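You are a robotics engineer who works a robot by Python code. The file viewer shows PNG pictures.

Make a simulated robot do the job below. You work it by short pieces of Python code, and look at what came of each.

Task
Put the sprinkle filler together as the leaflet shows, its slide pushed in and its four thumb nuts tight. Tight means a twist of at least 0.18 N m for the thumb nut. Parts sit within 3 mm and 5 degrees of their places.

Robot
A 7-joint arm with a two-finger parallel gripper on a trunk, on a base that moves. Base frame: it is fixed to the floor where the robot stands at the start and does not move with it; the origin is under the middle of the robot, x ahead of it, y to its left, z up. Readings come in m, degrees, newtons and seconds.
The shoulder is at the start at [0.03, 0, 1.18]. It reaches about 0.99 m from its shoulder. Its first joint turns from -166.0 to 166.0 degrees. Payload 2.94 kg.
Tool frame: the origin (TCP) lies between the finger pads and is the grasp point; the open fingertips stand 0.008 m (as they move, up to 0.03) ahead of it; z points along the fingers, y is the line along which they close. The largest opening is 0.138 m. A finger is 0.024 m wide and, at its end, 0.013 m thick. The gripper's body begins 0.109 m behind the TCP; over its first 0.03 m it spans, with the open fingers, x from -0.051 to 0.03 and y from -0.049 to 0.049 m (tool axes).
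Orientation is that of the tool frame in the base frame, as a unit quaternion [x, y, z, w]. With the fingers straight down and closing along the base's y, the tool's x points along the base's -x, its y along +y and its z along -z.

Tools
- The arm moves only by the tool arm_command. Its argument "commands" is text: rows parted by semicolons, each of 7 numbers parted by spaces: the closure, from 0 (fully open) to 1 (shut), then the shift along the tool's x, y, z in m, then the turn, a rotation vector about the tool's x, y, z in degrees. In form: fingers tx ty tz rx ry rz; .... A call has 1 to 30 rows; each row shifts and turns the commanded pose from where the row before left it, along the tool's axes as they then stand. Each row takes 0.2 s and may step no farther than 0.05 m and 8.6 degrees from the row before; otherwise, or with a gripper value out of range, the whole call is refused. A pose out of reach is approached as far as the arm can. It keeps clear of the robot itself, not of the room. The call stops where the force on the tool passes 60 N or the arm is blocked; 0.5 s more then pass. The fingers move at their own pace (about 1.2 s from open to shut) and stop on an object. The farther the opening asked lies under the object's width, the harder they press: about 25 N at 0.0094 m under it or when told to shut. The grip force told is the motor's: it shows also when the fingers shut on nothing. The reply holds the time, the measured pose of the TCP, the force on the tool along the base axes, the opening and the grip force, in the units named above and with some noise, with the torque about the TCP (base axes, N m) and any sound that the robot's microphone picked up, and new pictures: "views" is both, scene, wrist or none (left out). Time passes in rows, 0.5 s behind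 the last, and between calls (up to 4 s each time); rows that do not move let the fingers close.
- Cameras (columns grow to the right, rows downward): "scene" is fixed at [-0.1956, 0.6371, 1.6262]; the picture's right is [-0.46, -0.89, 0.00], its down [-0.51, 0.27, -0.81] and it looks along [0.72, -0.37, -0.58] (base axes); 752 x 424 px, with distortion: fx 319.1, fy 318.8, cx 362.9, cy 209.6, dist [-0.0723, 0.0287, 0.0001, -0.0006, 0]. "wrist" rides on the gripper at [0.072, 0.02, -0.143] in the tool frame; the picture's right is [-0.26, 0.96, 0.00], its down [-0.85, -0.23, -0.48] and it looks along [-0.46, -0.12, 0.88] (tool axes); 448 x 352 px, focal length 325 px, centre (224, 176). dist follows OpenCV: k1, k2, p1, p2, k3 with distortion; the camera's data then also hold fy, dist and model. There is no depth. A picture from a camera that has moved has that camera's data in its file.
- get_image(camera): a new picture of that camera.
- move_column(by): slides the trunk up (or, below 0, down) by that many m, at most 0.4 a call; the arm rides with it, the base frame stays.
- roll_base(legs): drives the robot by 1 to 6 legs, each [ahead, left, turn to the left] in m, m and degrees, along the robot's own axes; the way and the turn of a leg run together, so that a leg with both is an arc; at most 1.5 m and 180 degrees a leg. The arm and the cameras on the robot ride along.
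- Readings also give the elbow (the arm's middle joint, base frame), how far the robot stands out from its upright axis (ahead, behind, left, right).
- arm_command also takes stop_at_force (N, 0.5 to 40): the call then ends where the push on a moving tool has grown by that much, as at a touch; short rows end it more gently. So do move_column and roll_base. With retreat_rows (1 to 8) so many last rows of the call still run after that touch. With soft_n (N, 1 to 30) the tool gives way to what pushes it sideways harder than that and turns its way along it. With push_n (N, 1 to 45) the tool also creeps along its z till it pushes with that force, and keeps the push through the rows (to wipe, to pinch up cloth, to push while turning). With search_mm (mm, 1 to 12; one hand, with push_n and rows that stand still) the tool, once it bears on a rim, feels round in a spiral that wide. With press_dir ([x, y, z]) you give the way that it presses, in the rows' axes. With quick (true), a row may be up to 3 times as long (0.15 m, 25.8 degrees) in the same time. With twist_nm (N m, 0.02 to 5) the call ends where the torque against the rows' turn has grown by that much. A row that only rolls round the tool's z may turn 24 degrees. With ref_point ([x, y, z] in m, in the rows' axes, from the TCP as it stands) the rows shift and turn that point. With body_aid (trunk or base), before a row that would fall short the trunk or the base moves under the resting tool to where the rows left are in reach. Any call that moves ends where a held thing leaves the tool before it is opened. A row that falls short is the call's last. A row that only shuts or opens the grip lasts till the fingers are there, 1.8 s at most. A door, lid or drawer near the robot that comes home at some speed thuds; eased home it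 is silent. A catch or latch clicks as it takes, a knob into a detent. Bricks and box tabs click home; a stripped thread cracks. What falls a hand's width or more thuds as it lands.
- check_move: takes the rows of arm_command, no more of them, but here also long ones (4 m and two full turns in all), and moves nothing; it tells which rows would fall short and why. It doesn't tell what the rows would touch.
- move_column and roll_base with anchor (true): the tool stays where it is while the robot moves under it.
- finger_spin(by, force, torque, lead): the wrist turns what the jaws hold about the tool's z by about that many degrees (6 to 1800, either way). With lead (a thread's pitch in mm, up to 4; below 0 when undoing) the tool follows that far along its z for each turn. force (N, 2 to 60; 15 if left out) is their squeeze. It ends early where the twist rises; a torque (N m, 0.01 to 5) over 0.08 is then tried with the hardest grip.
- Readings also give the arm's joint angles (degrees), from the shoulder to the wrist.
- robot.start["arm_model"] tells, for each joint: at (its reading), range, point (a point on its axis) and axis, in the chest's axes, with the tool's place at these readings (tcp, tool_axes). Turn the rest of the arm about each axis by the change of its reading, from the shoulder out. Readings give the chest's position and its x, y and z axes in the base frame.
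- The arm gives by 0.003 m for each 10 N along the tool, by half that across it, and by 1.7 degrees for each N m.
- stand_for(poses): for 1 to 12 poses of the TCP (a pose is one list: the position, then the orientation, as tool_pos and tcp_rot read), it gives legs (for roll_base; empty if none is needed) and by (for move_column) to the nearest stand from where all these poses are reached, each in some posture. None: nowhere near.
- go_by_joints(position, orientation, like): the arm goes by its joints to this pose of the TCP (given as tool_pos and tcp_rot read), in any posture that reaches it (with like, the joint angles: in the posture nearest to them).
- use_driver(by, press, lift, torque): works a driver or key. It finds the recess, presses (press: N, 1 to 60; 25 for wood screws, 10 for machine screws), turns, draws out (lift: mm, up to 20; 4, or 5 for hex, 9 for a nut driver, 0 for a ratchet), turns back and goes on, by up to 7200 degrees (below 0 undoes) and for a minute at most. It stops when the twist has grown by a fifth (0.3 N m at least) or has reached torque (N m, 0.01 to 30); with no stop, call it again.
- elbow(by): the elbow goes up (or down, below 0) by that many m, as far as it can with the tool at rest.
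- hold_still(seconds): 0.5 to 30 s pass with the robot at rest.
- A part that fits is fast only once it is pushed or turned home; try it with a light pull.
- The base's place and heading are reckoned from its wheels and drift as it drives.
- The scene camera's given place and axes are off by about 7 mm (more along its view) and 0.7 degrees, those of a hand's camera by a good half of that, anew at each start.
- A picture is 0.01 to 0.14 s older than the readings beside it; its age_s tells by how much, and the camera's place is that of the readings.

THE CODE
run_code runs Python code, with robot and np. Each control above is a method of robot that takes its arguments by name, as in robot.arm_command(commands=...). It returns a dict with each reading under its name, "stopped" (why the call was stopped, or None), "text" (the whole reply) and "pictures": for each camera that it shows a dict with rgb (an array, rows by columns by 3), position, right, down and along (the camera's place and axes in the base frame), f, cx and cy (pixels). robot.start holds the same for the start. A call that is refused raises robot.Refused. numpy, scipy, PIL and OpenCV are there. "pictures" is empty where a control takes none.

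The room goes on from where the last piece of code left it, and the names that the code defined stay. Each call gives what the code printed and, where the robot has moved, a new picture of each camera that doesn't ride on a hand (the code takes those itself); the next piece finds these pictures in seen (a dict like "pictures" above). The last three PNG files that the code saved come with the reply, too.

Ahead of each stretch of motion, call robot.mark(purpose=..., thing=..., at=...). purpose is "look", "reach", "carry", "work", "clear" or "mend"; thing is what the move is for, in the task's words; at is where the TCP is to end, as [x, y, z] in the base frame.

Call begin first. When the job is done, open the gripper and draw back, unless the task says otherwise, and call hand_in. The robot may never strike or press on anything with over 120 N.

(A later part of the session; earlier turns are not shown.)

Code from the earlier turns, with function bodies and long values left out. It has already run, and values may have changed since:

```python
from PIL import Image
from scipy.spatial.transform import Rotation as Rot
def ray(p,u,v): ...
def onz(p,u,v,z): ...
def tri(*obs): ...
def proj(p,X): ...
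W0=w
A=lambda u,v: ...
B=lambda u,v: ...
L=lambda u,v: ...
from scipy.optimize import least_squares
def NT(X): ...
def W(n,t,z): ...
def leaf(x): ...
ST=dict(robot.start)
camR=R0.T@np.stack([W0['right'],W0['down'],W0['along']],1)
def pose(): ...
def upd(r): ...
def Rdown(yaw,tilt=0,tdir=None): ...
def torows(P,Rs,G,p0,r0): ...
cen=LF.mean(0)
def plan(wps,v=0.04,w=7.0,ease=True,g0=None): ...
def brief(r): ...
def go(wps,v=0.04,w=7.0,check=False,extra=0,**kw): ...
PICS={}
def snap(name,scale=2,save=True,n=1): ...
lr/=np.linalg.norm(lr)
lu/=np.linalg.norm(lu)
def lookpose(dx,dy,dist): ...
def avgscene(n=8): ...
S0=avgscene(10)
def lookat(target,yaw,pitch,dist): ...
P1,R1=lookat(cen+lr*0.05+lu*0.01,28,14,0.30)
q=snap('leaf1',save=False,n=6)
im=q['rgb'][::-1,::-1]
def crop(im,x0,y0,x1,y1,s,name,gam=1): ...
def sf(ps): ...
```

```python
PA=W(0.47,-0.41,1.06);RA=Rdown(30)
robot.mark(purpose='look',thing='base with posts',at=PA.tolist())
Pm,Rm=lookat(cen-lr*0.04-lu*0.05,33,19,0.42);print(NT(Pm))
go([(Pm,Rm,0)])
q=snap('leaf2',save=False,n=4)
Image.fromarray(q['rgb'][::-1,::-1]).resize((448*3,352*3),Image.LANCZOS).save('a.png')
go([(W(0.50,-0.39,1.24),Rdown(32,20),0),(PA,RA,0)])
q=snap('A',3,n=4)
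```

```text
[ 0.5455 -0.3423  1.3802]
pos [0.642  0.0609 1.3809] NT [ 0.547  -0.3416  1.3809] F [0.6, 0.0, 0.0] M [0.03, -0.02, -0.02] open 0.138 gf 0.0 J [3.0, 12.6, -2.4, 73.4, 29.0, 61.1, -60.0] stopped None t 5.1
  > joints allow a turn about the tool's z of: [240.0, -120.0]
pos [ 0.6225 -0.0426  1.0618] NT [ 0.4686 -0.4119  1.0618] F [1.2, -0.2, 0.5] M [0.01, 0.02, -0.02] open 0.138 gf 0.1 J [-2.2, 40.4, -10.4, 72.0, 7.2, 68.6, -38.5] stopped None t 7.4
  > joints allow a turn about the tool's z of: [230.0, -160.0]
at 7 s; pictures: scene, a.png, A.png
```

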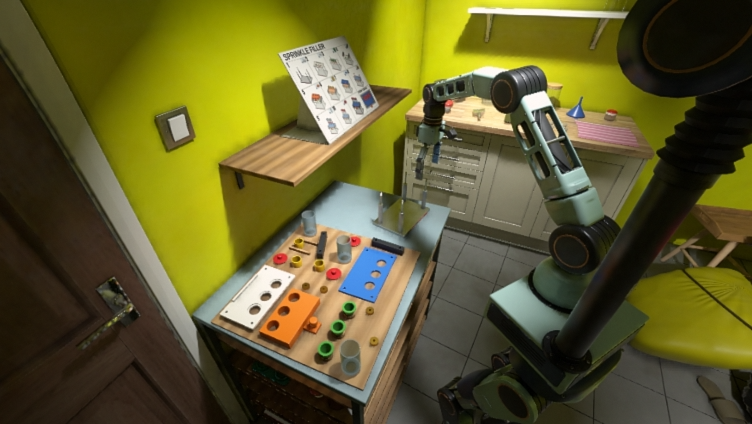

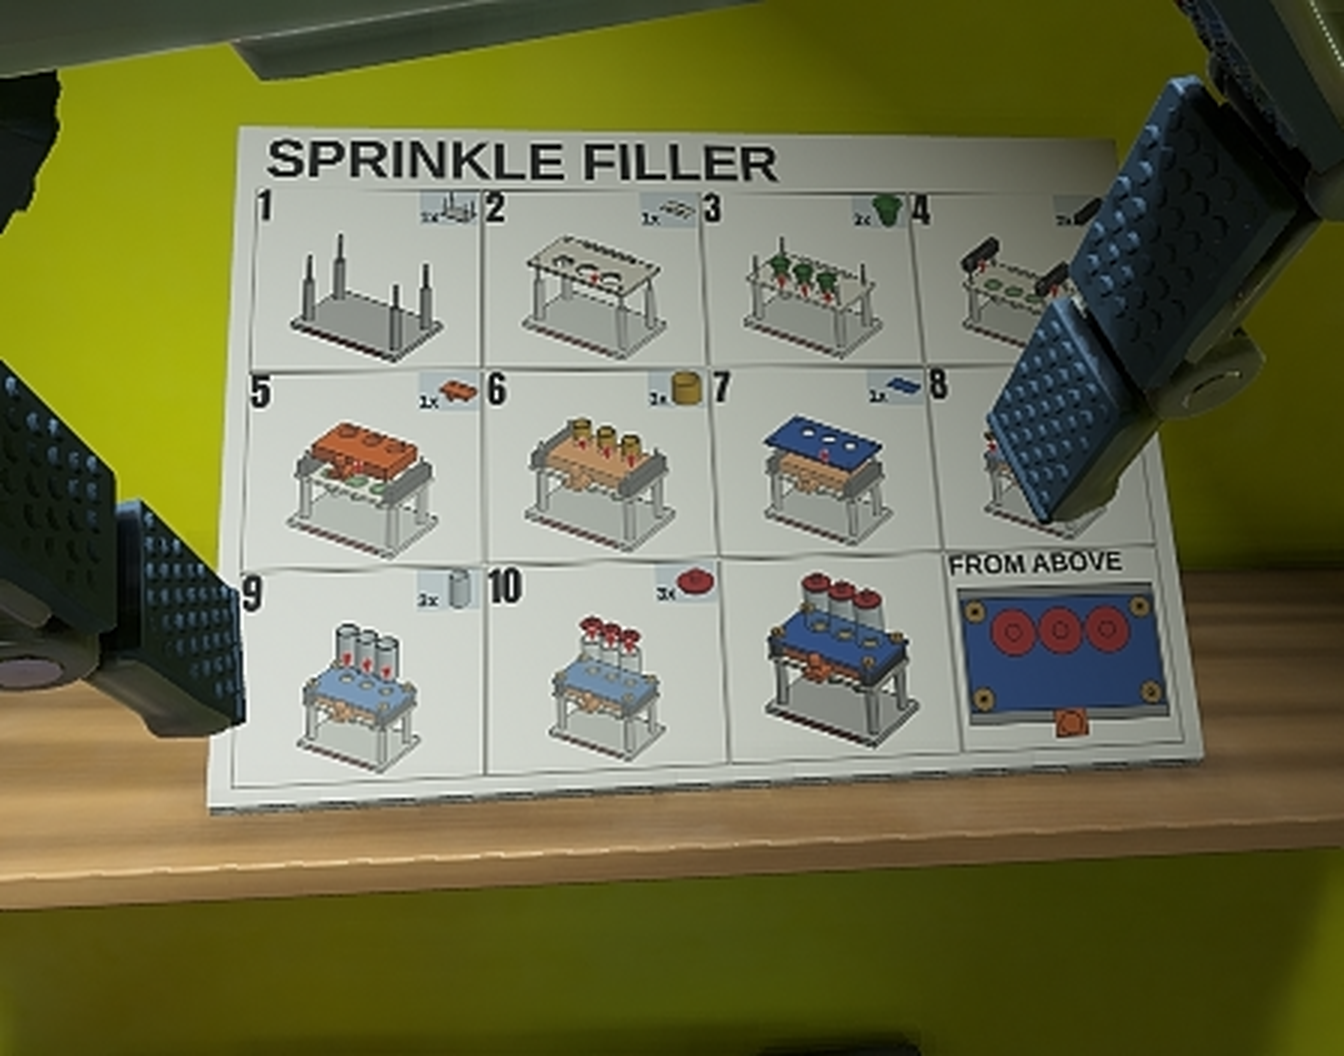

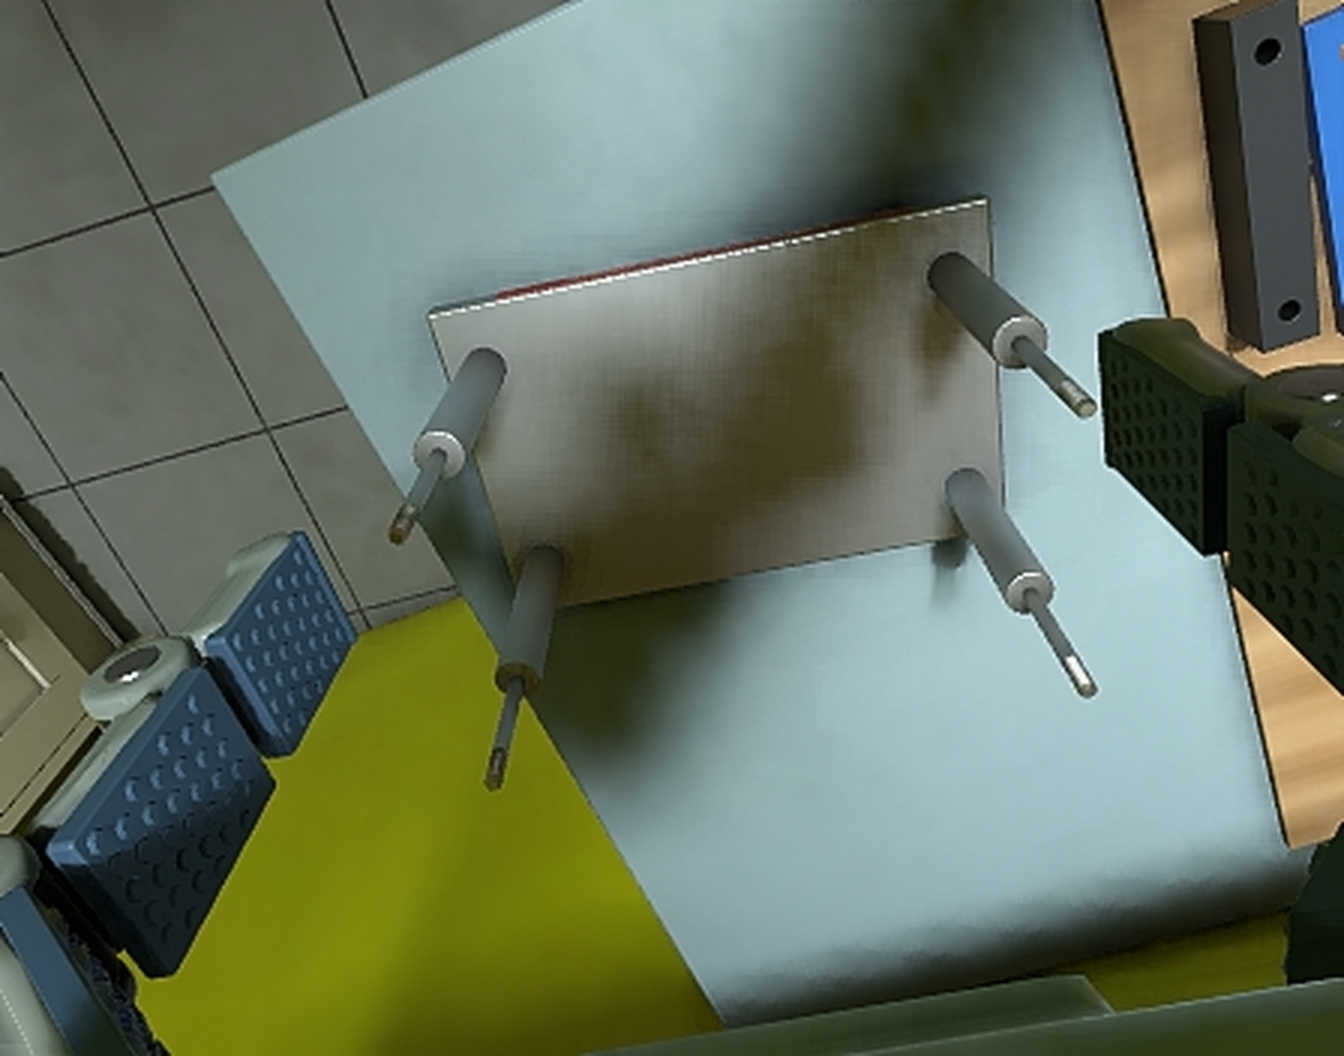

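```python
PC=W(0.60,0.12,1.08)
robot.mark(purpose='reach',thing='white plate',at=W(0.809,0.169,0.85).tolist())
go([(W(0.53,-0.31,1.06),Rdown(-50),0)])
q=snap('B',3,n=4)
go([(W(0.57,-0.04,1.07),Rdown(-50),0)])
q=snap('C',3,n=4)
print(ST['chest position'],ST['robot x, y, heading'])
```

```text
pos [0.609  0.0773 1.0606] NT [ 0.5307 -0.3085  1.0606] F [0.0, 0.2, 1.1] M [0.0, 0.03, 0.04] open 0.138 gf 0.1 J [-23.2, 40.4, -25.4, 75.5, 17.5, 67.8, 46.6] stopped None t 10.4
  > joints allow a turn about the tool's z of: [140.0, -260.0]
pos [0.4755 0.3134 1.0697] NT [ 0.5681 -0.0398  1.0697] F [-0.6, 0.2, -0.4] M [0.03, 0.02, 0.03] open 0.138 gf 0.0 J [-52.0, 33.4, -24.4, 85.5, 14.5, 64.1, 74.9] stopped None t 12.3
  > joints allow a turn about the tool's z of: [120.0, -290.0]
[-0.0005, 0.0, 1.18] [-0.0005, -0.0015, -0.1]
at 12 s; pictures: scene, B.png, C.png
```

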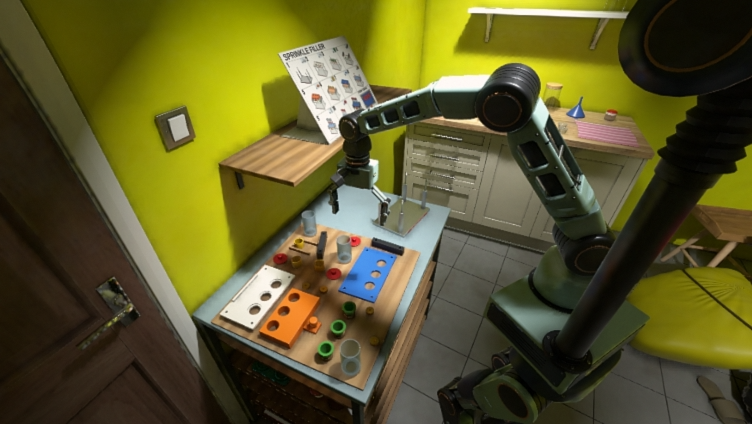

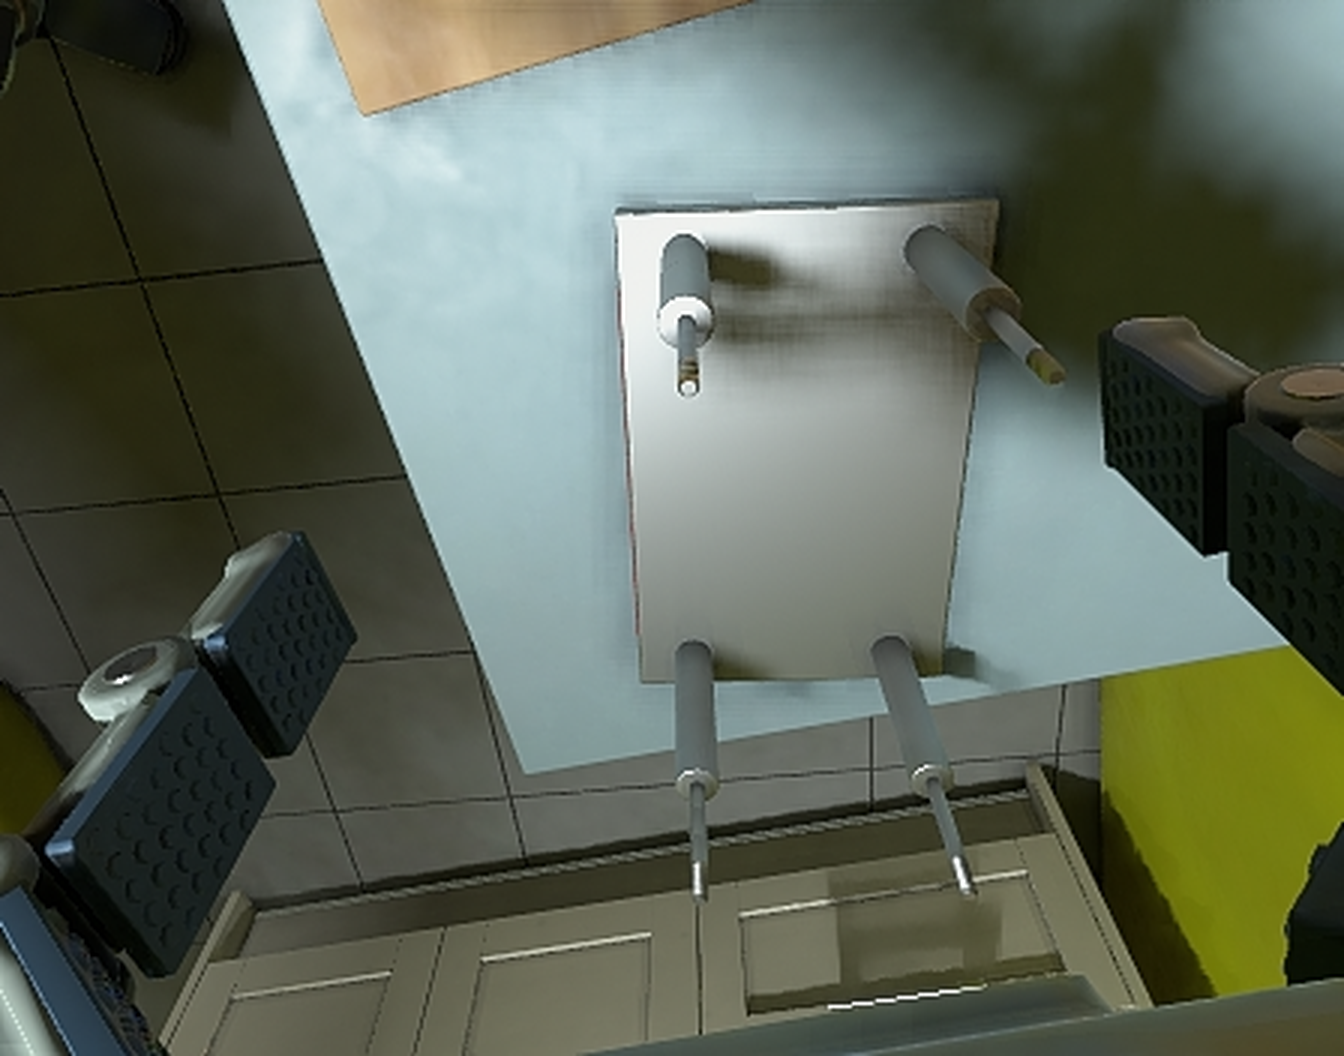

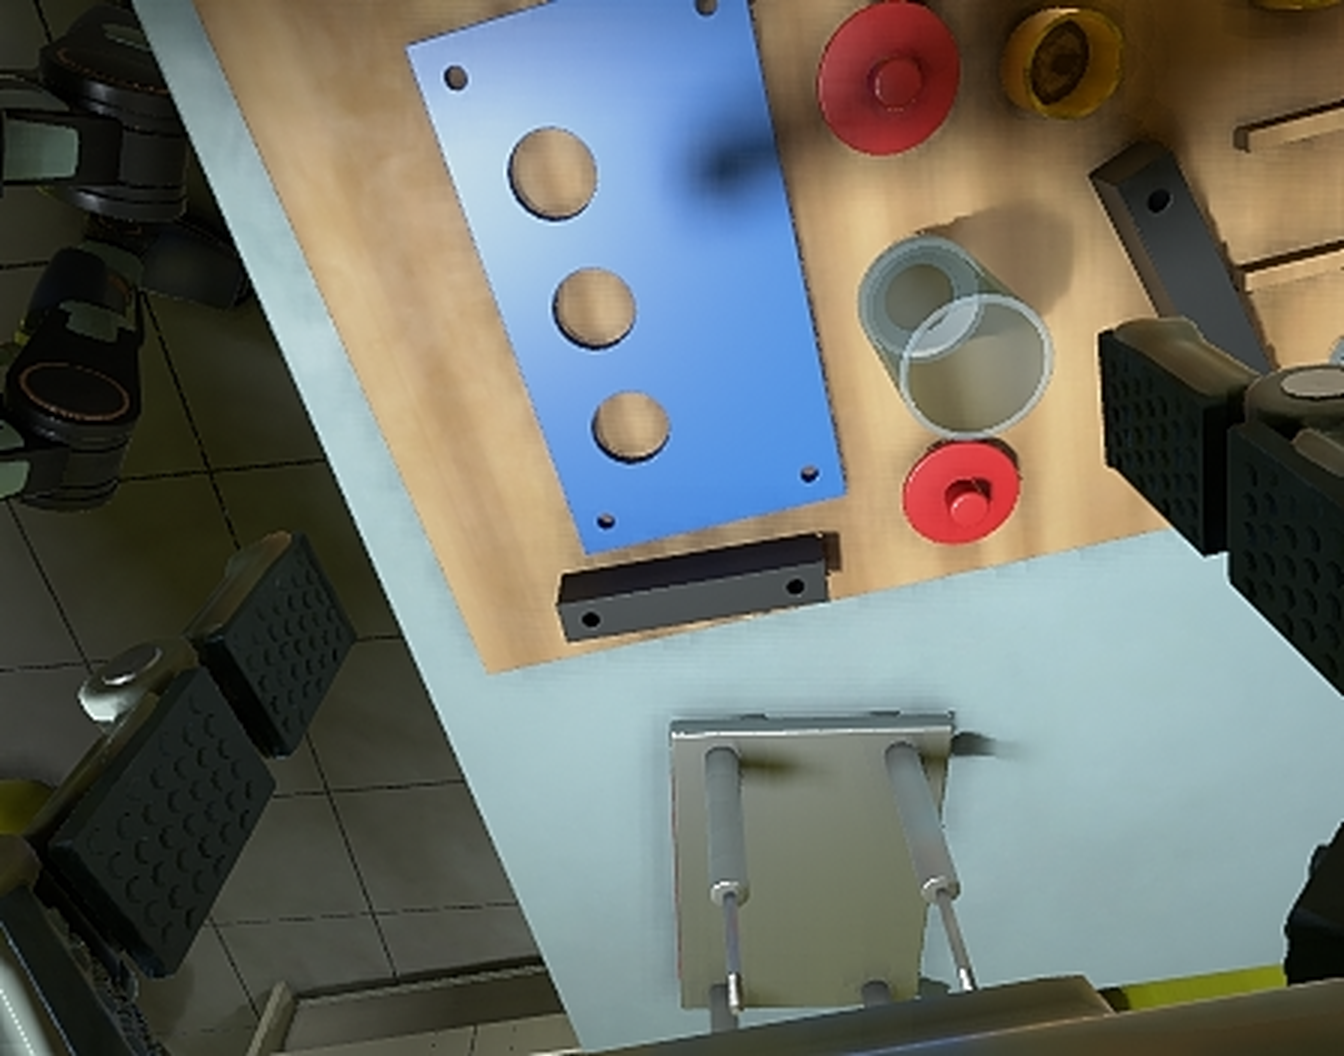

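```python
for i in range(5):
    r=robot.get_image(camera='wrist');q=r['pictures']['wrist'];print(q['position'],q['right'],q['along'],q['age_s'])
print(r['text'],r['taken'])
for k in 'ABC':
    q=PICS[k];R=Rot.from_quat(q['quat']);print(R.inv().apply(q['position']-q['tcp']),(R.as_matrix().T@np.stack([q['right'],q['down'],q['along']],1)).ravel())
```

```text
[0.4438 0.3819 1.211 ] [0.9084 0.4181 0.001 ] [ 0.2012 -0.4353 -0.8776] 0.041
[0.4438 0.3819 1.211 ] [0.9084 0.4181 0.001 ] [ 0.2012 -0.4353 -0.8776] 0.041
[0.4438 0.3819 1.211 ] [0.9084 0.4181 0.001 ] [ 0.2012 -0.4353 -0.8776] 0.041
[0.4438 0.3819 1.211 ] [0.9084 0.4181 0.001 ] [ 0.2012 -0.4353 -0.8776] 0.041
[0.4438 0.3819 1.211 ] [0.9084 0.4181 0.001 ] [ 0.2012 -0.4353 -0.8776] 0.041
taken 
[ 0.0725  0.0198 -0.1417] [-0.2626 -0.847  -0.4621  0.9648 -0.2311 -0.1249 -0.001  -0.4787  0.8779]
[ 0.072   0.0203 -0.1419] [-0.2634 -0.8483 -0.4593  0.9647 -0.2324 -0.1239 -0.0017 -0.4757  0.8796]
[ 0.0723  0.0201 -0.1415] [-0.2653 -0.8477 -0.4594  0.9642 -0.2325 -0.1279  0.0016 -0.4769  0.8791]
at 12 s; pictures: none, as the robot has not moved
```

```python
print(PICS['C']['position'],PICS['C']['tcp'])
PICS['W0']=W0
def camM(p): 
    M=np.stack([p['right'],p['down'],p['along']],1);u,_,vt=np.linalg.svd(M);return u@vt
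HE=np.zeros(7)   # camera-frame shift, rotvec, focal change
def cal(p,he=None):
    he=HE if he is None else he
    if 'dist' in p: return p
    M=camM(p);M2=M@Rot.from_rotvec(he[3:6]).as_matrix()
    q=dict(p);q['position']=np.array(p['position'])+M@he[:3];q['right'],q['down'],q['along']=M2.T;q['f']=p['f']*(1+he[6]);return q
def px(u,v,s): return ((u+.5)/s-.5,(v+.5)/s-.5)
OBS={'A':(3,dict(sFR=(440,454),tFR=(397,537),sFL=(1020,342),tFL=(1088,408),sBR=(518,677),tBR=(494,784),sBL=(1029,592),tBL=(1088,691),bFR=(429,315),bFL=(988,198),tc=(212,176),r1=(1268,50),r2=(1290,309))),
'B':(3,dict(sFL=(686,321),tFL=(688,387),sBL=(993,312),tBL=(1055,377),sFR=(697,783),tFR=(700,898),sBR=(932,778),tBR=(968,892),bFL=(615,211),bBL=(998,200),bFR=(640,683),bc=(365,116),tc=(527,773))),
'C':(3,dict(sFL=(729,892),tFL=(736,1008),sBL=(940,887),bFL=(671,735),bBL=(953,727),bFR=(682,1007),bc=(490,673),r1=(591,619),r2=(795,586),bh=(606,521))),
'W0':(2,dict(tc=(380,458),bc=(701,183),bFL=(726,314),bFR=(495,471),sFR=(539,560),tFR=(548,627),sFL=(844,503),sBR=(612,627),r1=(835,211),bh=(881,171)))}
names=sorted({k for s,o in OBS.values() for k in o})
X0=np.array([tri(*[(PICS[v],*px(*o[k],s)) for v,(s,o) in OBS.items() if k in o])[0] for k in names])
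def res(x):
    he=x[:7];X=x[7:].reshape(-1,3);out=[]
    for v,(s,o) in OBS.items():
        c=cal(PICS[v],he)
        for k in o: out+=list(proj(c,X[names.index(k)])[0]-px(*o[k],s))
    return np.r_[out,he[:3]/0.004*.5,he[3:6]/0.007*.5,he[6]/0.003*.5]
f=least_squares(res,np.r_[np.zeros(7),X0.ravel()]);print(f.x[:7],np.degrees(f.x[3:6]),np.std(res(np.r_[np.zeros(7),X0.ravel()])),np.std(f.fun))
print(np.sqrt(np.diag(np.linalg.inv(f.jac.T@f.jac)))[:10]*.5)
PT=dict(zip(names,f.x[7:].reshape(-1,3)))
for k in names:print(k,PT[k],NT(PT[k]))
print(np.round(f.fun,1))
```

```text
[0.4438 0.3819 1.211 ] [0.4755 0.3134 1.0697]
[ 0.0131  0.0015  0.0034 -0.0032 -0.0467 -0.035  -0.01  ] [-0.1826 -2.6767 -2.0031] 4.534000834777967 4.0778290005235
[0.0006 0.002  0.0035 0.0017 0.0017 0.0012 0.0027 0.0009 0.0007 0.0045]
bBL [0.7141 0.1325 0.8047] [ 0.6478 -0.3285  0.8047]
bFL [0.5832 0.0631 0.8071] [ 0.5016 -0.3041  0.8071]
bFR [ 0.687  -0.1381  0.8124] [ 0.4619 -0.527   0.8124]
bc [0.4796 0.0524 0.8035] [ 0.4129 -0.2497  0.8035]
bh [0.499  0.1635 0.8054] [ 0.4957 -0.1731  0.8054]
r1 [0.5131 0.1265 0.8286] [ 0.4844 -0.2111  0.8286]
r2 [0.5907 0.1838 0.8277] [ 0.5809 -0.2127  0.8277]
sBL [0.7016 0.1084 0.8982] [ 0.6232 -0.34    0.8982]
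sBR [ 0.792  -0.0645  0.8973] [ 0.59   -0.5323  0.8973]
sFL [0.6176 0.0704 0.9276] [ 0.5334 -0.3192  0.9276]
sFR [ 0.7057 -0.108   0.9002] [ 0.495  -0.5144  0.9002]
tBL [0.7009 0.1093 0.9604] [ 0.6232 -0.3389  0.9604]
tBR [ 0.788  -0.0586  0.9624] [ 0.5904 -0.5252  0.9624]
tFL [0.6171 0.0664 0.9613] [ 0.5306 -0.322   0.9613]
tFR [ 0.7065 -0.1053  0.9588] [ 0.4973 -0.5128  0.9588]
tc [ 0.6616 -0.2363  0.7972] [ 0.3821 -0.5896  0.7972]
[ -0.9  -1.9  -1.8  -1.1  12.   13.4  -2.5   4.1  -0.9  -3.2   0.6  -1.4  -1.1   0.6  -1.6   3.4   0.3  -3.5  -0.3  -3.3   0.3  -2.4  -0.6  -2.7
   0.   -0.4   2.2   1.8  -2.9  -3.5  -0.6  -1.5  -2.2  -2.2   0.9  -1.2   0.   -2.5   1.4   0.2   0.8   1.1   0.9   1.7  -0.1  -0.    1.8   0.1
  -0.5   1.4   2.3   0.5   2.7  13.7  -1.4   0.5   0.2   0.9   0.9  -1.7   0.1   0.    1.3   0.2  -0.5  -1.7   1.2  -1.3   0.5   0.2  -0.7  -0.6
   0.4   1.3   1.    0.6   2.    2.1   0.1   2.3   0.9   2.2   1.5   2.7 -16.2 -24.8   1.6   1.8   1.    2.8   0.    0.8   1.6   0.2   0.4  -0.2
  -3.3  -2.5  -1.7]
at 12 s; pictures: none, as the robot has not moved
```

```python
OBS['W0'][1]['sFL']=(776,418);OBS['W0'][1]['sBL']=(844,503)
f=least_squares(res,np.r_[np.zeros(7),X0.ravel()]);print(f.x[:7],np.degrees(f.x[3:6]),np.std(f.fun))
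print(np.sqrt(np.diag(np.linalg.inv(f.jac.T@f.jac)))[:10]*.5)
PT=dict(zip(names,f.x[7:].reshape(-1,3)))
for k in names:print(k,PT[k],NT(PT[k]))
print(np.round(f.fun,1))
for a,b in(('sFL','sFR'),('sBL','sBR'),('sFL','sBL'),('sFR','sBR'),('r1','r2'),('bFL','bFR'),('bFL','bBL')):
    d=PT[b]-PT[a];print(a,b,np.linalg.norm(d),np.degrees(np.arctan2(d[1],d[0])))
```

```text
[-0.0059 -0.0019 -0.0012 -0.0054  0.0026 -0.0048  0.0013] [-0.3072  0.1495 -0.2767] 0.3422994228018312
[0.0006 0.002  0.0035 0.0018 0.0017 0.0012 0.0027 0.001  0.0006 0.0045]
bBL [0.7157 0.1358 0.8122] [ 0.651  -0.3268  0.8122]
bFL [0.5835 0.0685 0.8105] [ 0.5051 -0.3     0.8105]
bFR [ 0.685  -0.1338  0.8117] [ 0.4629 -0.5223  0.8117]
bc [0.4831 0.0598 0.8023] [ 0.4201 -0.2459  0.8023]
bh [0.5007 0.1729 0.8135] [ 0.5028 -0.1668  0.8135]
r1 [0.5119 0.133  0.8339] [ 0.4874 -0.2053  0.8339]
r2 [0.5893 0.1891 0.8342] [ 0.583  -0.2077  0.8342]
sBL [0.7005 0.1087 0.9013] [ 0.6225 -0.3391  0.9013]
sBR [ 0.7884 -0.0656  0.9002] [ 0.5865 -0.5309  0.9002]
sFL [0.6144 0.0651 0.901 ] [ 0.5276 -0.3214  0.901 ]
sFR [ 0.7021 -0.1086  0.8999] [ 0.4918 -0.5127  0.8999]
tBL [0.7004 0.1081 0.9595] [ 0.6221 -0.3396  0.9595]
tBR [ 0.7873 -0.0652  0.9592] [ 0.5858 -0.53    0.9592]
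tFL [0.6141 0.0649 0.9593] [ 0.5273 -0.3214  0.9593]
tFR [ 0.7021 -0.109   0.9583] [ 0.4915 -0.513   0.9583]
tc [ 0.6583 -0.2295  0.7934] [ 0.3836 -0.5822  0.7934]
[ 0.1 -0.2 -0.2 -0.3  0.   0.  -0.1  0.1 -0.3  0.2  0.1 -0.2  0.3  0.1  0.  -0.   0.4 -0.5  0.2 -0.2 -0.1 -0.   0.3  0.   0.  -0.1 -0.2  0.2 -0.3
 -0.1 -0.3 -0.   0.   0.   0.1 -0.1  0.2  0.  -0.1  0.   0.1  0.1 -0.4  0.7 -0.1 -0.   0.  -0.5 -0.7 -0.2 -0.2 -0.7  0.4 -0.1  0.3  0.   0.6  0.1
  0.4 -0.8  0.1  0.   0.1 -0.2  0.1 -0.7  0.1 -0.1  0.1  0.  -0.1 -0.1 -0.1  0.7 -0.2  1.1  0.3  0.4 -0.7  1.4 -0.1  0.3  0.3  0.1  0.1 -0.2  0.4
 -0.3 -0.4  0.1  0.   0.1 -0.4 -0.1 -0.7 -0.2 -0.2 -0.4  0.2 -0.3  0.2]
sFL sFR 0.19462818847064228 -63.20051199829529
sBL sBR 0.1951844293637025 -63.21990042703161
sFL sBL 0.09650710265956133 26.83562276439278
sFR sBR 0.09644262992915749 26.504817230673087
r1 r2 0.09566839417672836 35.951867574360435
bFL bFR 0.22634584293996549 -63.34140177354991
bFL bBL 0.14838288253794268 26.990987690854794
at 12 s; pictures: none, as the robot has not moved
```

```python
HE=f.x[:7].copy()
camP=np.array([0.072,0.02,-0.143])
Ms=[Rot.from_matrix(Rot.from_quat(PICS[k]['quat']).as_matrix().T@camM(PICS[k])) for k in('A','B','C','leaf1','leaf2')]+[Rot.from_matrix(camR)]
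camR=Rot.concatenate(Ms).mean().as_matrix();print(camR)
print([Rot.from_matrix(camM(PICS[k])@camR.T).inv().apply(PICS[k]['position']-PICS[k]['tcp']) for k in('A','B','C','leaf1','leaf2')])
TC=dict(position=camP,right=camR[:,0],down=camR[:,1],along=camR[:,2],f=324.6,cx=224.,cy=176.)
tips=np.array([[.012,-.069,.008],[-.012,-.069,.008],[.012,.069,.008],[-.012,.069,.008]])
print(proj(TC,tips)*3+1,proj(cal(TC),tips)*3+1)
im=PICS['B']['rgb']
crop(im,0,165,135,335,6,'a.png',0.6);crop(im,350,95,448,240,7,'b.png',0.4)
```

```text
[[-0.263  -0.8483 -0.4596]
 [ 0.9648 -0.2316 -0.1247]
 [-0.0007 -0.4762  0.8793]]
[array([ 0.0721,  0.0198, -0.1419]), array([ 0.0721,  0.0204, -0.1419]), array([ 0.0723,  0.0196, -0.1416]), array([ 0.0713,  0.0185, -0.1425]), array([ 0.0724,  0.0185, -0.1435])]
[[ 274.3607  526.7413]
 [ 332.1442  635.5209]
 [1070.4503  324.7087]
 [1081.1195  458.2964]] [[ 307.3203  530.2697]
 [ 362.3628  638.1065]
 [1103.3455  334.613 ]
 [1110.729   466.5641]]
at 12 s; pictures: a.png, b.png
```

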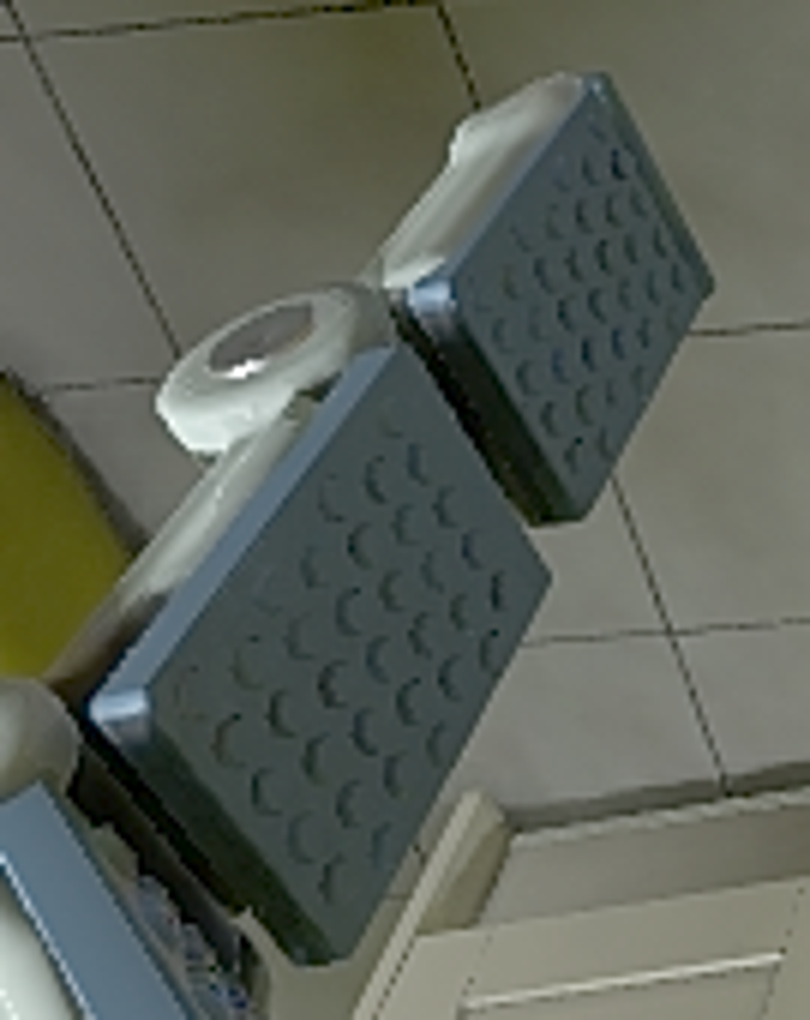

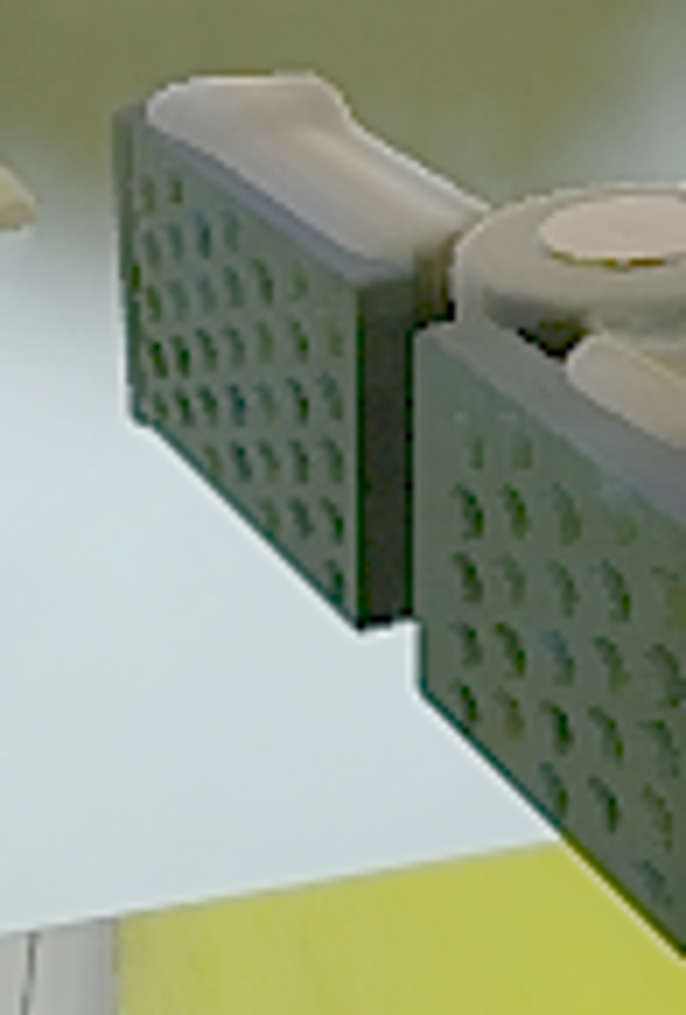

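```python
tipuv=np.array([px(*c,3) for c in[(303,533),(357,637),(1100,337),(1106,463)]])
def res2(x,P=PICS):
    he=x[:7];X=x[8:].reshape(-1,3);out=[]
    for v,(s,o) in OBS.items():
        c=cal(P[v],he)
        for k in o: out+=list(proj(c,X[names.index(k)])[0]-px(*o[k],s))
    tp=tips.copy();tp[:,0]*=x[7]
    return np.r_[out,(proj(cal(TC,he),tp)-tipuv).ravel()*.6,he[:3]/0.004*.4,he[3:6]/0.007*.4,he[6]/0.001*.4]
x0=np.r_[HE,1,np.array([PT[k] for k in names]).ravel()]
f=least_squares(res2,x0);print(f.x[:8],np.degrees(f.x[3:6]),np.std(f.fun))
PICS['W0']['tcp']=np.array(robot.start['tool_pos']);PICS['W0']['quat']=np.array(robot.start['tcp_rot'])
def fromtool(q):
    R=Rot.from_quat(q['quat']).as_matrix();M=R@camR;return dict(q,position=q['tcp']+R@camP,right=M[:,0],down=M[:,1],along=M[:,2])
f2=least_squares(res2,x0,args=({k:fromtool(PICS[k]) for k in OBS},));print(f2.x[:8],np.std(f2.fun))
HE=f.x[:7].copy();PT=dict(zip(names,f.x[8:].reshape(-1,3)))
for k in names:print(k,PT[k],NT(PT[k]))
crop(S0['rgb'],360,170,460,260,12,'a.png')
crop(S0['rgb'],280,215,420,315,9,'b.png')
crop(PICS['C']['rgb'],120,0,448,240,4,'c.png')
```

```text
[-0.005  -0.0019 -0.0008 -0.0055  0.0006 -0.0054  0.0001  0.9587] [-0.3168  0.0319 -0.3072] 0.3424487529478532
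[-0.0049 -0.0019 -0.001  -0.0049 -0.0007 -0.0009 -0.0009  0.9613] 0.37810937387947413
bBL [0.7157 0.1358 0.812 ] [ 0.6511 -0.3269  0.812 ]
bFL [0.5835 0.0684 0.8105] [ 0.5051 -0.3     0.8105]
bFR [ 0.685  -0.1338  0.8119] [ 0.4629 -0.5223  0.8119]
bc [0.4831 0.0597 0.8023] [ 0.42   -0.246   0.8023]
bh [0.5008 0.1727 0.8132] [ 0.5028 -0.167   0.8132]
r1 [0.512  0.1329 0.8338] [ 0.4874 -0.2054  0.8338]
r2 [0.5894 0.1891 0.8341] [ 0.5831 -0.2078  0.8341]
sBL [0.7006 0.1087 0.9011] [ 0.6226 -0.3391  0.9011]
sBR [ 0.7885 -0.0654  0.9002] [ 0.5867 -0.5309  0.9002]
sFL [0.6145 0.0652 0.901 ] [ 0.5277 -0.3214  0.901 ]
sFR [ 0.7022 -0.1084  0.9   ] [ 0.4919 -0.5126  0.9   ]
tBL [0.7005 0.1082 0.9596] [ 0.6222 -0.3395  0.9596]
tBR [ 0.7873 -0.0649  0.9593] [ 0.586  -0.5297  0.9593]
tFL [0.6143 0.0651 0.9594] [ 0.5275 -0.3214  0.9594]
tFR [ 0.7021 -0.1088  0.9583] [ 0.4917 -0.5129  0.9583]
tc [ 0.6583 -0.2295  0.7937] [ 0.3835 -0.5822  0.7937]
at 12 s; pictures: a.png, b.png, c.png
```

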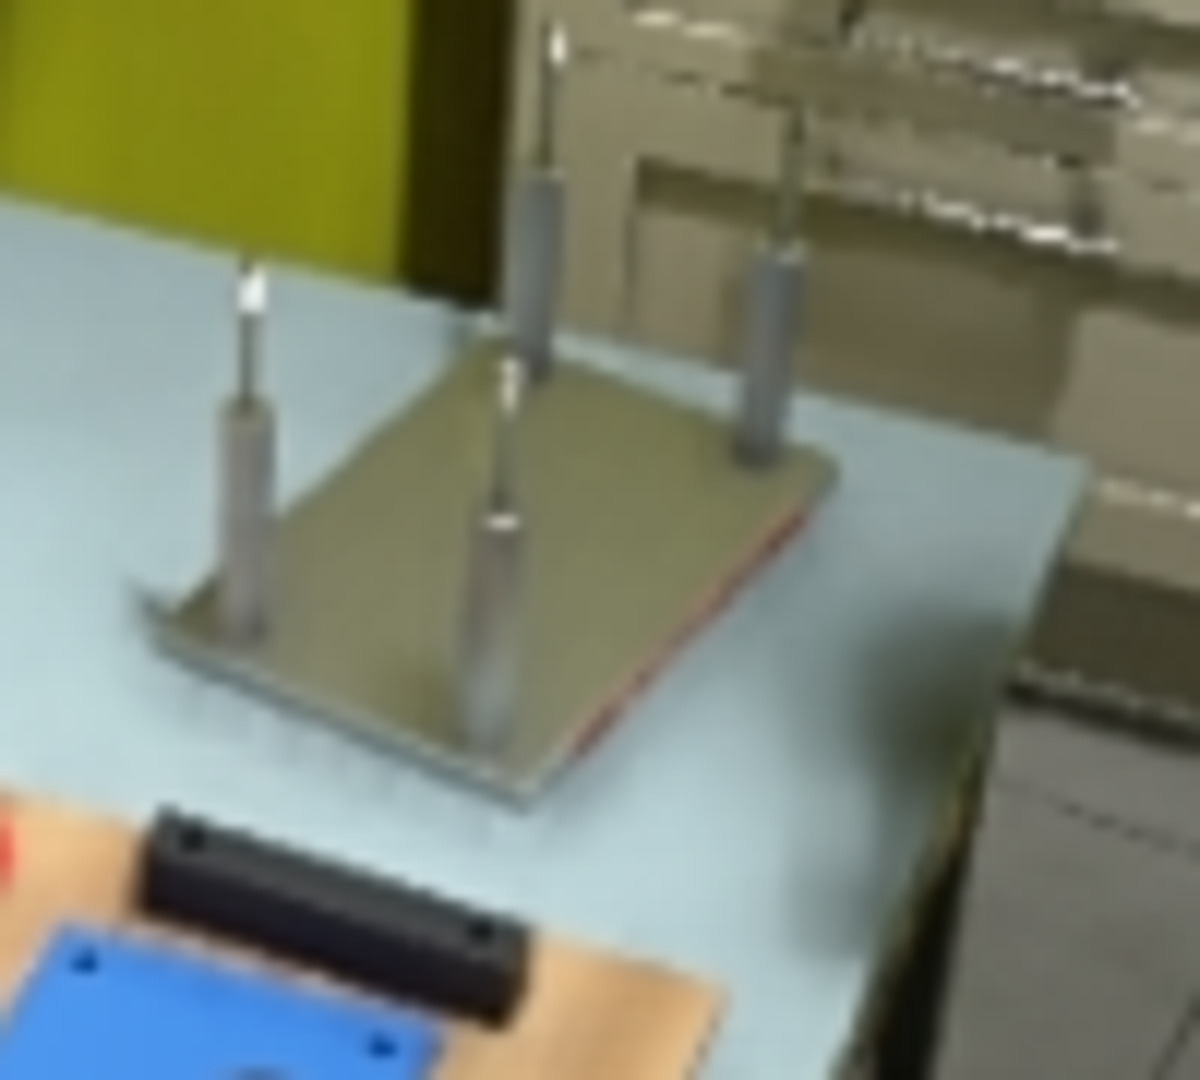

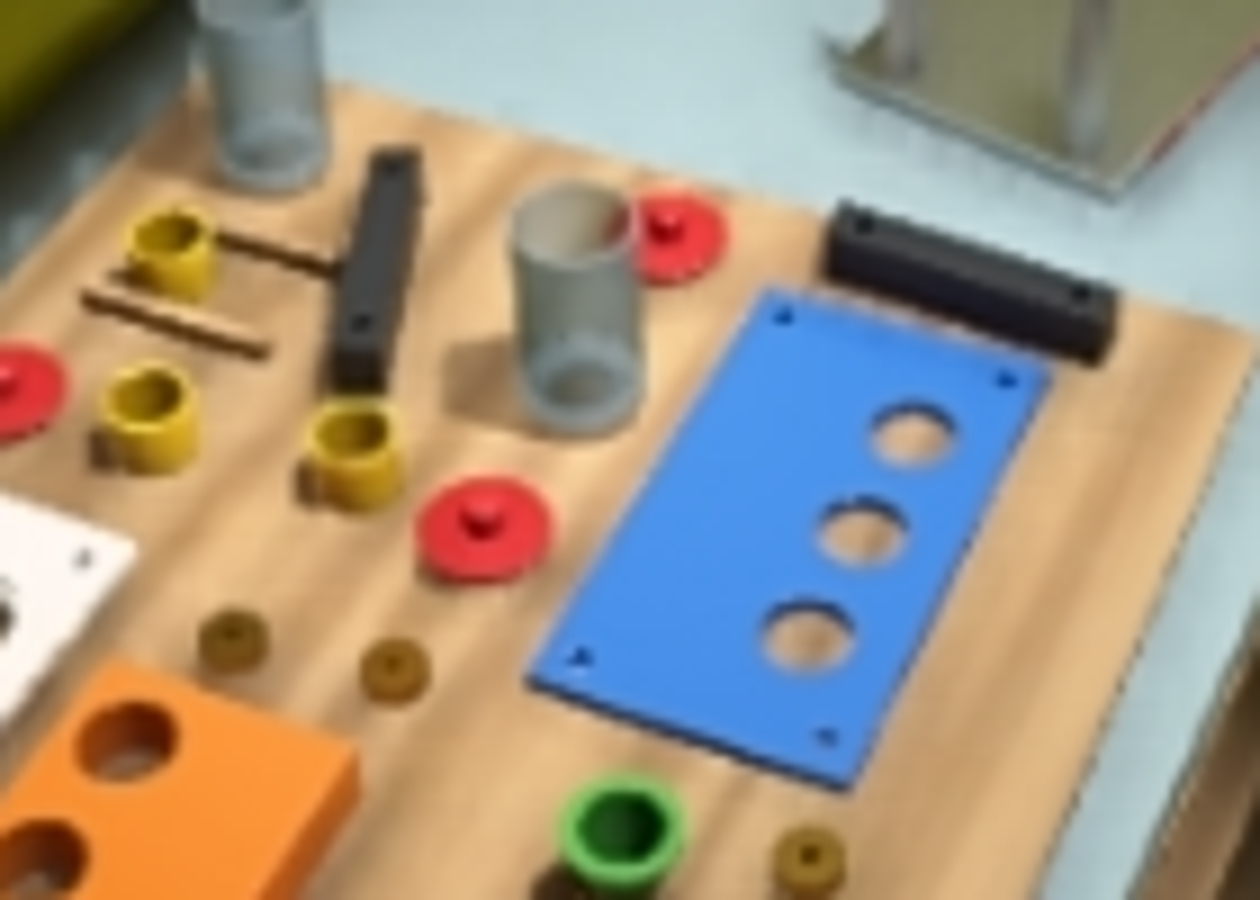

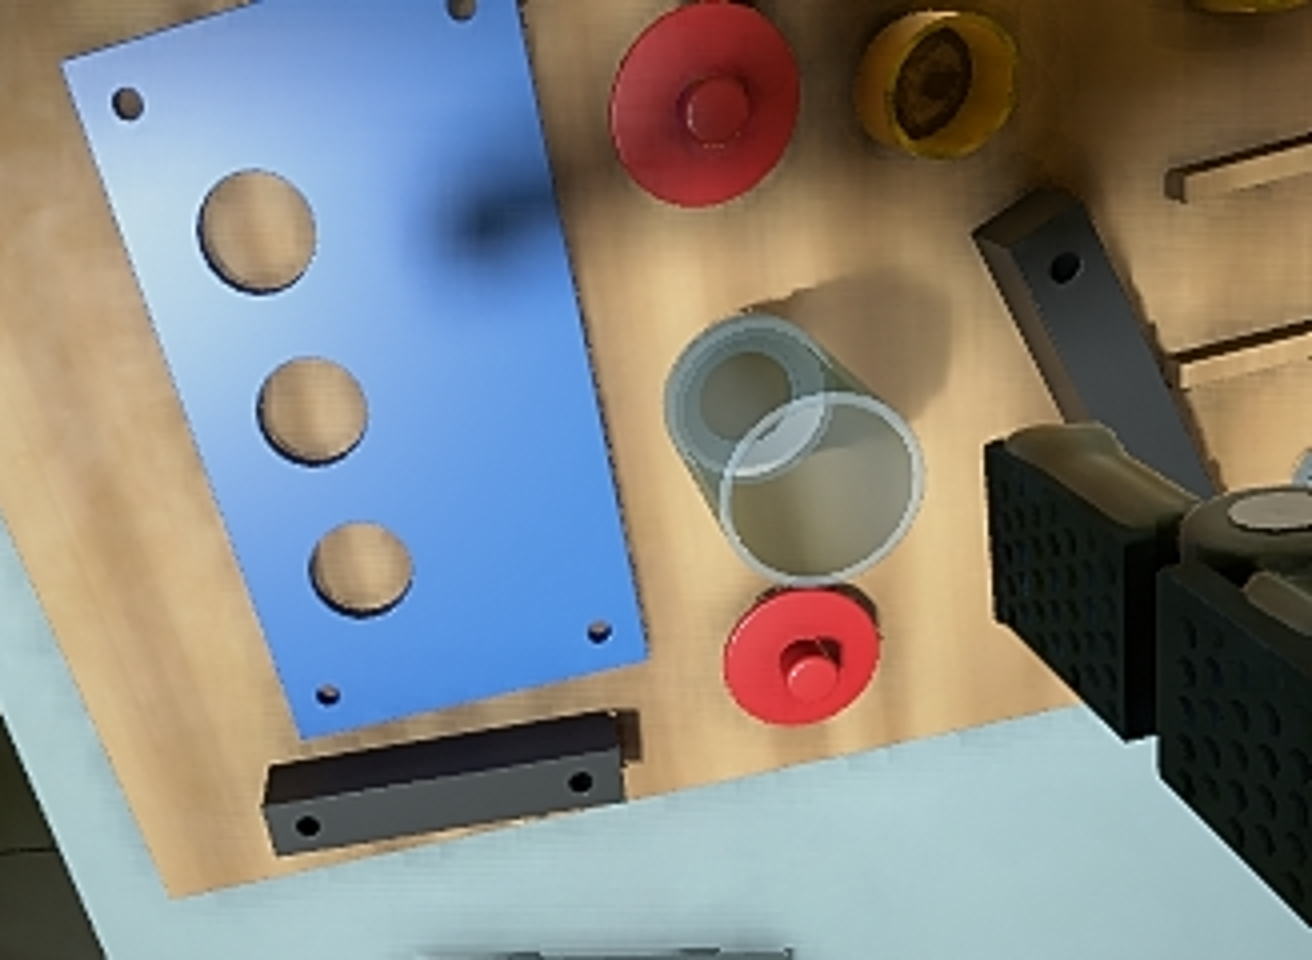

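```python
def cp(u,v,x0,y0,s): return (x0+(u+.5)/s-.5,y0+(v+.5)/s-.5)
so={k:cp(*c,360,170,12) for k,c in dict(sBL=(247,408),sFL=(500,512),sFR=(778,255),sBR=(540,182),bFL=(525,788),bBL=(155,632),bFR=(838,463),tc=(1090,460),bc=(730,987),r1=(481,931),r2=(192,836)).items()}
Cc=cal(PICS['C'])
pairs=[((1006,380),(328,694)),((783,317),(599,631)),((581,657),(461,7)),((826,737),(128,103))]
def calS(x):
    M=camM(S0);M2=M@Rot.from_rotvec(x[3:6]).as_matrix();q=dict(S0);q['position']=S0['position']+x[:3];q['right'],q['down'],q['along']=M2.T;return q
def bluez(z): return np.array([onz(Cc,*cp(*b,120,0,4),z) for a,b in pairs])
for z in(0.805,0.81,0.815):
    b=bluez(z);print(z,[round(np.linalg.norm(b[i]-b[(i+1)%4]),4) for i in range(4)])
def rs(x):
    c=calS(x);o=[proj(c,PT[k])[0]-so[k] for k in so]+[proj(c,X)[0]-cp(*a,280,215,9) for X,(a,b) in zip(bluez(x[6]),pairs)]
    return np.r_[np.ravel(o),x[:3]/0.007*.3,x[3:6]/0.012*.3,(x[6]-0.809)/0.002*.3]
f=least_squares(rs,np.r_[np.zeros(6),.809]);print(f.x,np.round(f.fun,1));SX=f.x[:6];SC=calS(SX)
E=lambda u,v,z:onz(SC,*cp(u,v,205,195,6),z)
zb=0.803
parts=dict(wh1=(365,441,.008),wh2=(506,492,.008),wh3=(281,768,.008),wh4=(128,700,.008),wc1=(357,419,.008),wc2=(541,484,.008),wc3=(287,808,.008),wc4=(90,716,.008),
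 or1=(523,559,.025),or2=(690,615,.025),or3=(507,895,.025),or4=(328,817,.025),knob=(650,752,.03),
 g1=(864,675,.035),g2=(799,790,.035),g3=(724,920,.035),tube1=(873,1020,.005),tube1t=(873,922,.08),tube2=(836,372,.005),tube2t=(833,265,.08),tube3t=(620,113,.08),
 n1=(605,544,.01),n2=(713,562,.01),n3=(990,690,.01),n4=(1014,873,.01),y1=(564,275,.025),y2=(548,383,.025),y3=(685,406,.025),
 r1=(452,382,.008),r2=(773,473,.008),r3=(897,278,.008),k1=(712,230,.027),k2=(690,334,.027),bd=(947,1168,0),bd2=(37,765,0))
for k,(u,v,h) in parts.items():print(k,NT(E(u,v,zb+h)))
for c in[(742,975),(48,625),(620,85)]:print(NT(onz(SC,*A(*c)[1:],0.8)))
print([NT(onz(Cc,*px(*c,3),0.8)) for c in[(133,0),(400,625),(580,1050)]],[NT(onz(cal(PICS['B']),*px(*c,3),0.8)) for c in[(222,0),(527,773)]])
```

```text
0.805 [np.float64(0.0979), np.float64(0.1969), np.float64(0.0973), np.float64(0.1976)]
0.81 [np.float64(0.0966), np.float64(0.1945), np.float64(0.0961), np.float64(0.1952)]
0.815 [np.float64(0.0954), np.float64(0.1921), np.float64(0.0949), np.float64(0.1927)]
[-0.007  -0.0017 -0.0104  0.0012 -0.0114  0.008   0.8114] [-0.1  0.6 -0.1  0.1  0.1 -0.3  0.2 -1.   0.   0.2 -0.3 -0.4  0.2 -0.1 -0.3  0.7 -0.5 -0.1 -0.1 -0.1  0.1  0.2  0.2  0.1  0.4  0.2  0.1 -0.2  0.1
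  0.1 -0.3 -0.1 -0.4  0.  -0.3  0.2  0.4]
wh1 [0.8821 0.0705 0.811 ]
wh2 [0.7829 0.0677 0.811 ]
wh3 [0.7746 0.2663 0.811 ]
wh4 [0.8737 0.2695 0.811 ]
wc1 [0.8982 0.0583 0.811 ]
wc2 [0.7684 0.0541 0.811 ]
wc3 [0.7566 0.2826 0.811 ]
wc4 [0.8841 0.2855 0.811 ]
or1 [0.7341 0.1151 0.828 ]
or2 [0.6333 0.1089 0.828 ]
or3 [0.6241 0.2814 0.828 ]
or4 [0.7245 0.2852 0.828 ]
knob [0.6044 0.1913 0.833 ]
g1 [0.5305 0.1108 0.838 ]
g2 [0.5275 0.182  0.838 ]
g3 [0.5251 0.2542 0.838 ]
tube1 [0.4531 0.2532 0.808 ]
tube1t [0.4514 0.2502 0.883 ]
tube2 [ 0.6613 -0.1001  0.808 ]
tube2t [ 0.6653 -0.1114  0.883 ]
tube3t [ 0.8647 -0.1872  0.883 ]
n1 [0.7092 0.0772 0.813 ]
n2 [0.6489 0.0628 0.813 ]
n3 [0.4783 0.0755 0.813 ]
n4 [0.4253 0.1644 0.813 ]
y1 [ 0.8479 -0.087   0.828 ]
y2 [ 0.8003 -0.002   0.828 ]
y3 [ 0.7166 -0.0201  0.828 ]
r1 [0.8662 0.0085 0.811 ]
r2 [ 0.653  -0.0094  0.811 ]
r3 [ 0.6652 -0.1899  0.811 ]
k1 [ 0.7847 -0.1626  0.83  ]
k2 [ 0.7452 -0.0721  0.83  ]
bd [0.3971 0.295  0.803 ]
bd2 [0.8928 0.316  0.803 ]
[0.3773 0.3215 0.8   ]
[0.9668 0.3251 0.8   ]
[ 0.9706 -0.5734  0.8   ]
[array([0.3833, 0.0768, 0.8   ]), array([ 0.3827, -0.21  ,  0.8   ]), array([ 0.3809, -0.57  ,  0.8   ])] [array([ 0.3836, -0.1985,  0.8   ]), array([ 0.3858, -0.5784,  0.8   ])]
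at 12 s; pictures: none, as the robot has not moved
```

```python
L2=cal(PICS['leaf2']);fl=lambda u,v:(447-px(u,v,3)[0],351-px(u,v,3)[1])
print([NT(tri((SC,*L(*a)[1:]),(L2,*fl(*b)))[0]) for a,b in(((103,225),(238,127)),((915,640),(1203,760)),((515,955),(208,808)))])
crop(S0['rgb'],205,140,325,200,10,'a.png')
for z in(1.19,1.2,1.21):
    print(z,'front top',NT(onz(L2,*fl(0,878),z)),NT(onz(L2,*fl(1340,818),z)),'scene',NT(onz(SC,294,181.5,z)),NT(onz(SC,219,163,z)),'low',[NT(onz(L2,*fl(0,910),z-d)) for d in(.018,.022)])
def legs_for(pts):
    x,y,h=ST['robot x, y, heading'];out=[]
    for n,t,hh in pts:
        X=W(n,t,0);d=np.array([X[0]-x,X[1]-y]);dh=np.radians(hh-h);a=np.radians(h)+dh/2
        l=np.array([np.cos(a)*d[0]+np.sin(a)*d[1],-np.sin(a)*d[0]+np.cos(a)*d[1]])
        if abs(dh)>1e-6:l*=(dh/2)/np.sin(dh/2)
        out.append([round(float(l[0]),4),round(float(l[1]),4),round(float(hh-h),2)]);x,y,h=X[0],X[1],hh
    return out
print(legs_for([(0.045,0.323,0),(0.38,0.66,-90)]))
print(sf([(W(0.828,0.168,0.815),Rdown(-50)),(W(0.828,0.168,0.95),Rdown(-50))]))
```

```text
[array([ 0.8874, -0.1746,  1.4644]), array([ 0.7399, -0.5928,  1.2093]), array([ 0.7374, -0.1789,  1.2022])]
1.19 front top [ 0.7165 -0.109   1.19  ] [ 0.7194 -0.644   1.19  ] scene [0.7116 0.048  1.19  ] [0.9862 0.0494 1.19  ] low [array([ 0.7209, -0.103 ,  1.172 ]), array([ 0.7259, -0.0994,  1.168 ])]
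1.2 front top [ 0.7033 -0.1183  1.2   ] [ 0.7061 -0.6314  1.2   ] scene [0.7002 0.0616 1.2   ] [0.9683 0.063  1.2   ] low [array([ 0.7084, -0.1118,  1.182 ]), array([ 0.7134, -0.1083,  1.178 ])]
1.21 front top [ 0.6901 -0.1276  1.21  ] [ 0.6927 -0.6188  1.21  ] scene [0.6888 0.0752 1.21  ] [0.9504 0.0766 1.21  ] low [array([ 0.6959, -0.1207,  1.192 ]), array([ 0.7009, -0.1172,  1.188 ])]
[[-0.1602, 0.2853, 0.1], [-0.3218, 0.4183, -90.0]]
([[0.0, 0.825, 0.0]], 0.0, array([0.5011, 0.6554, 0.    ]))
at 12 s; pictures: scene, a.png
```

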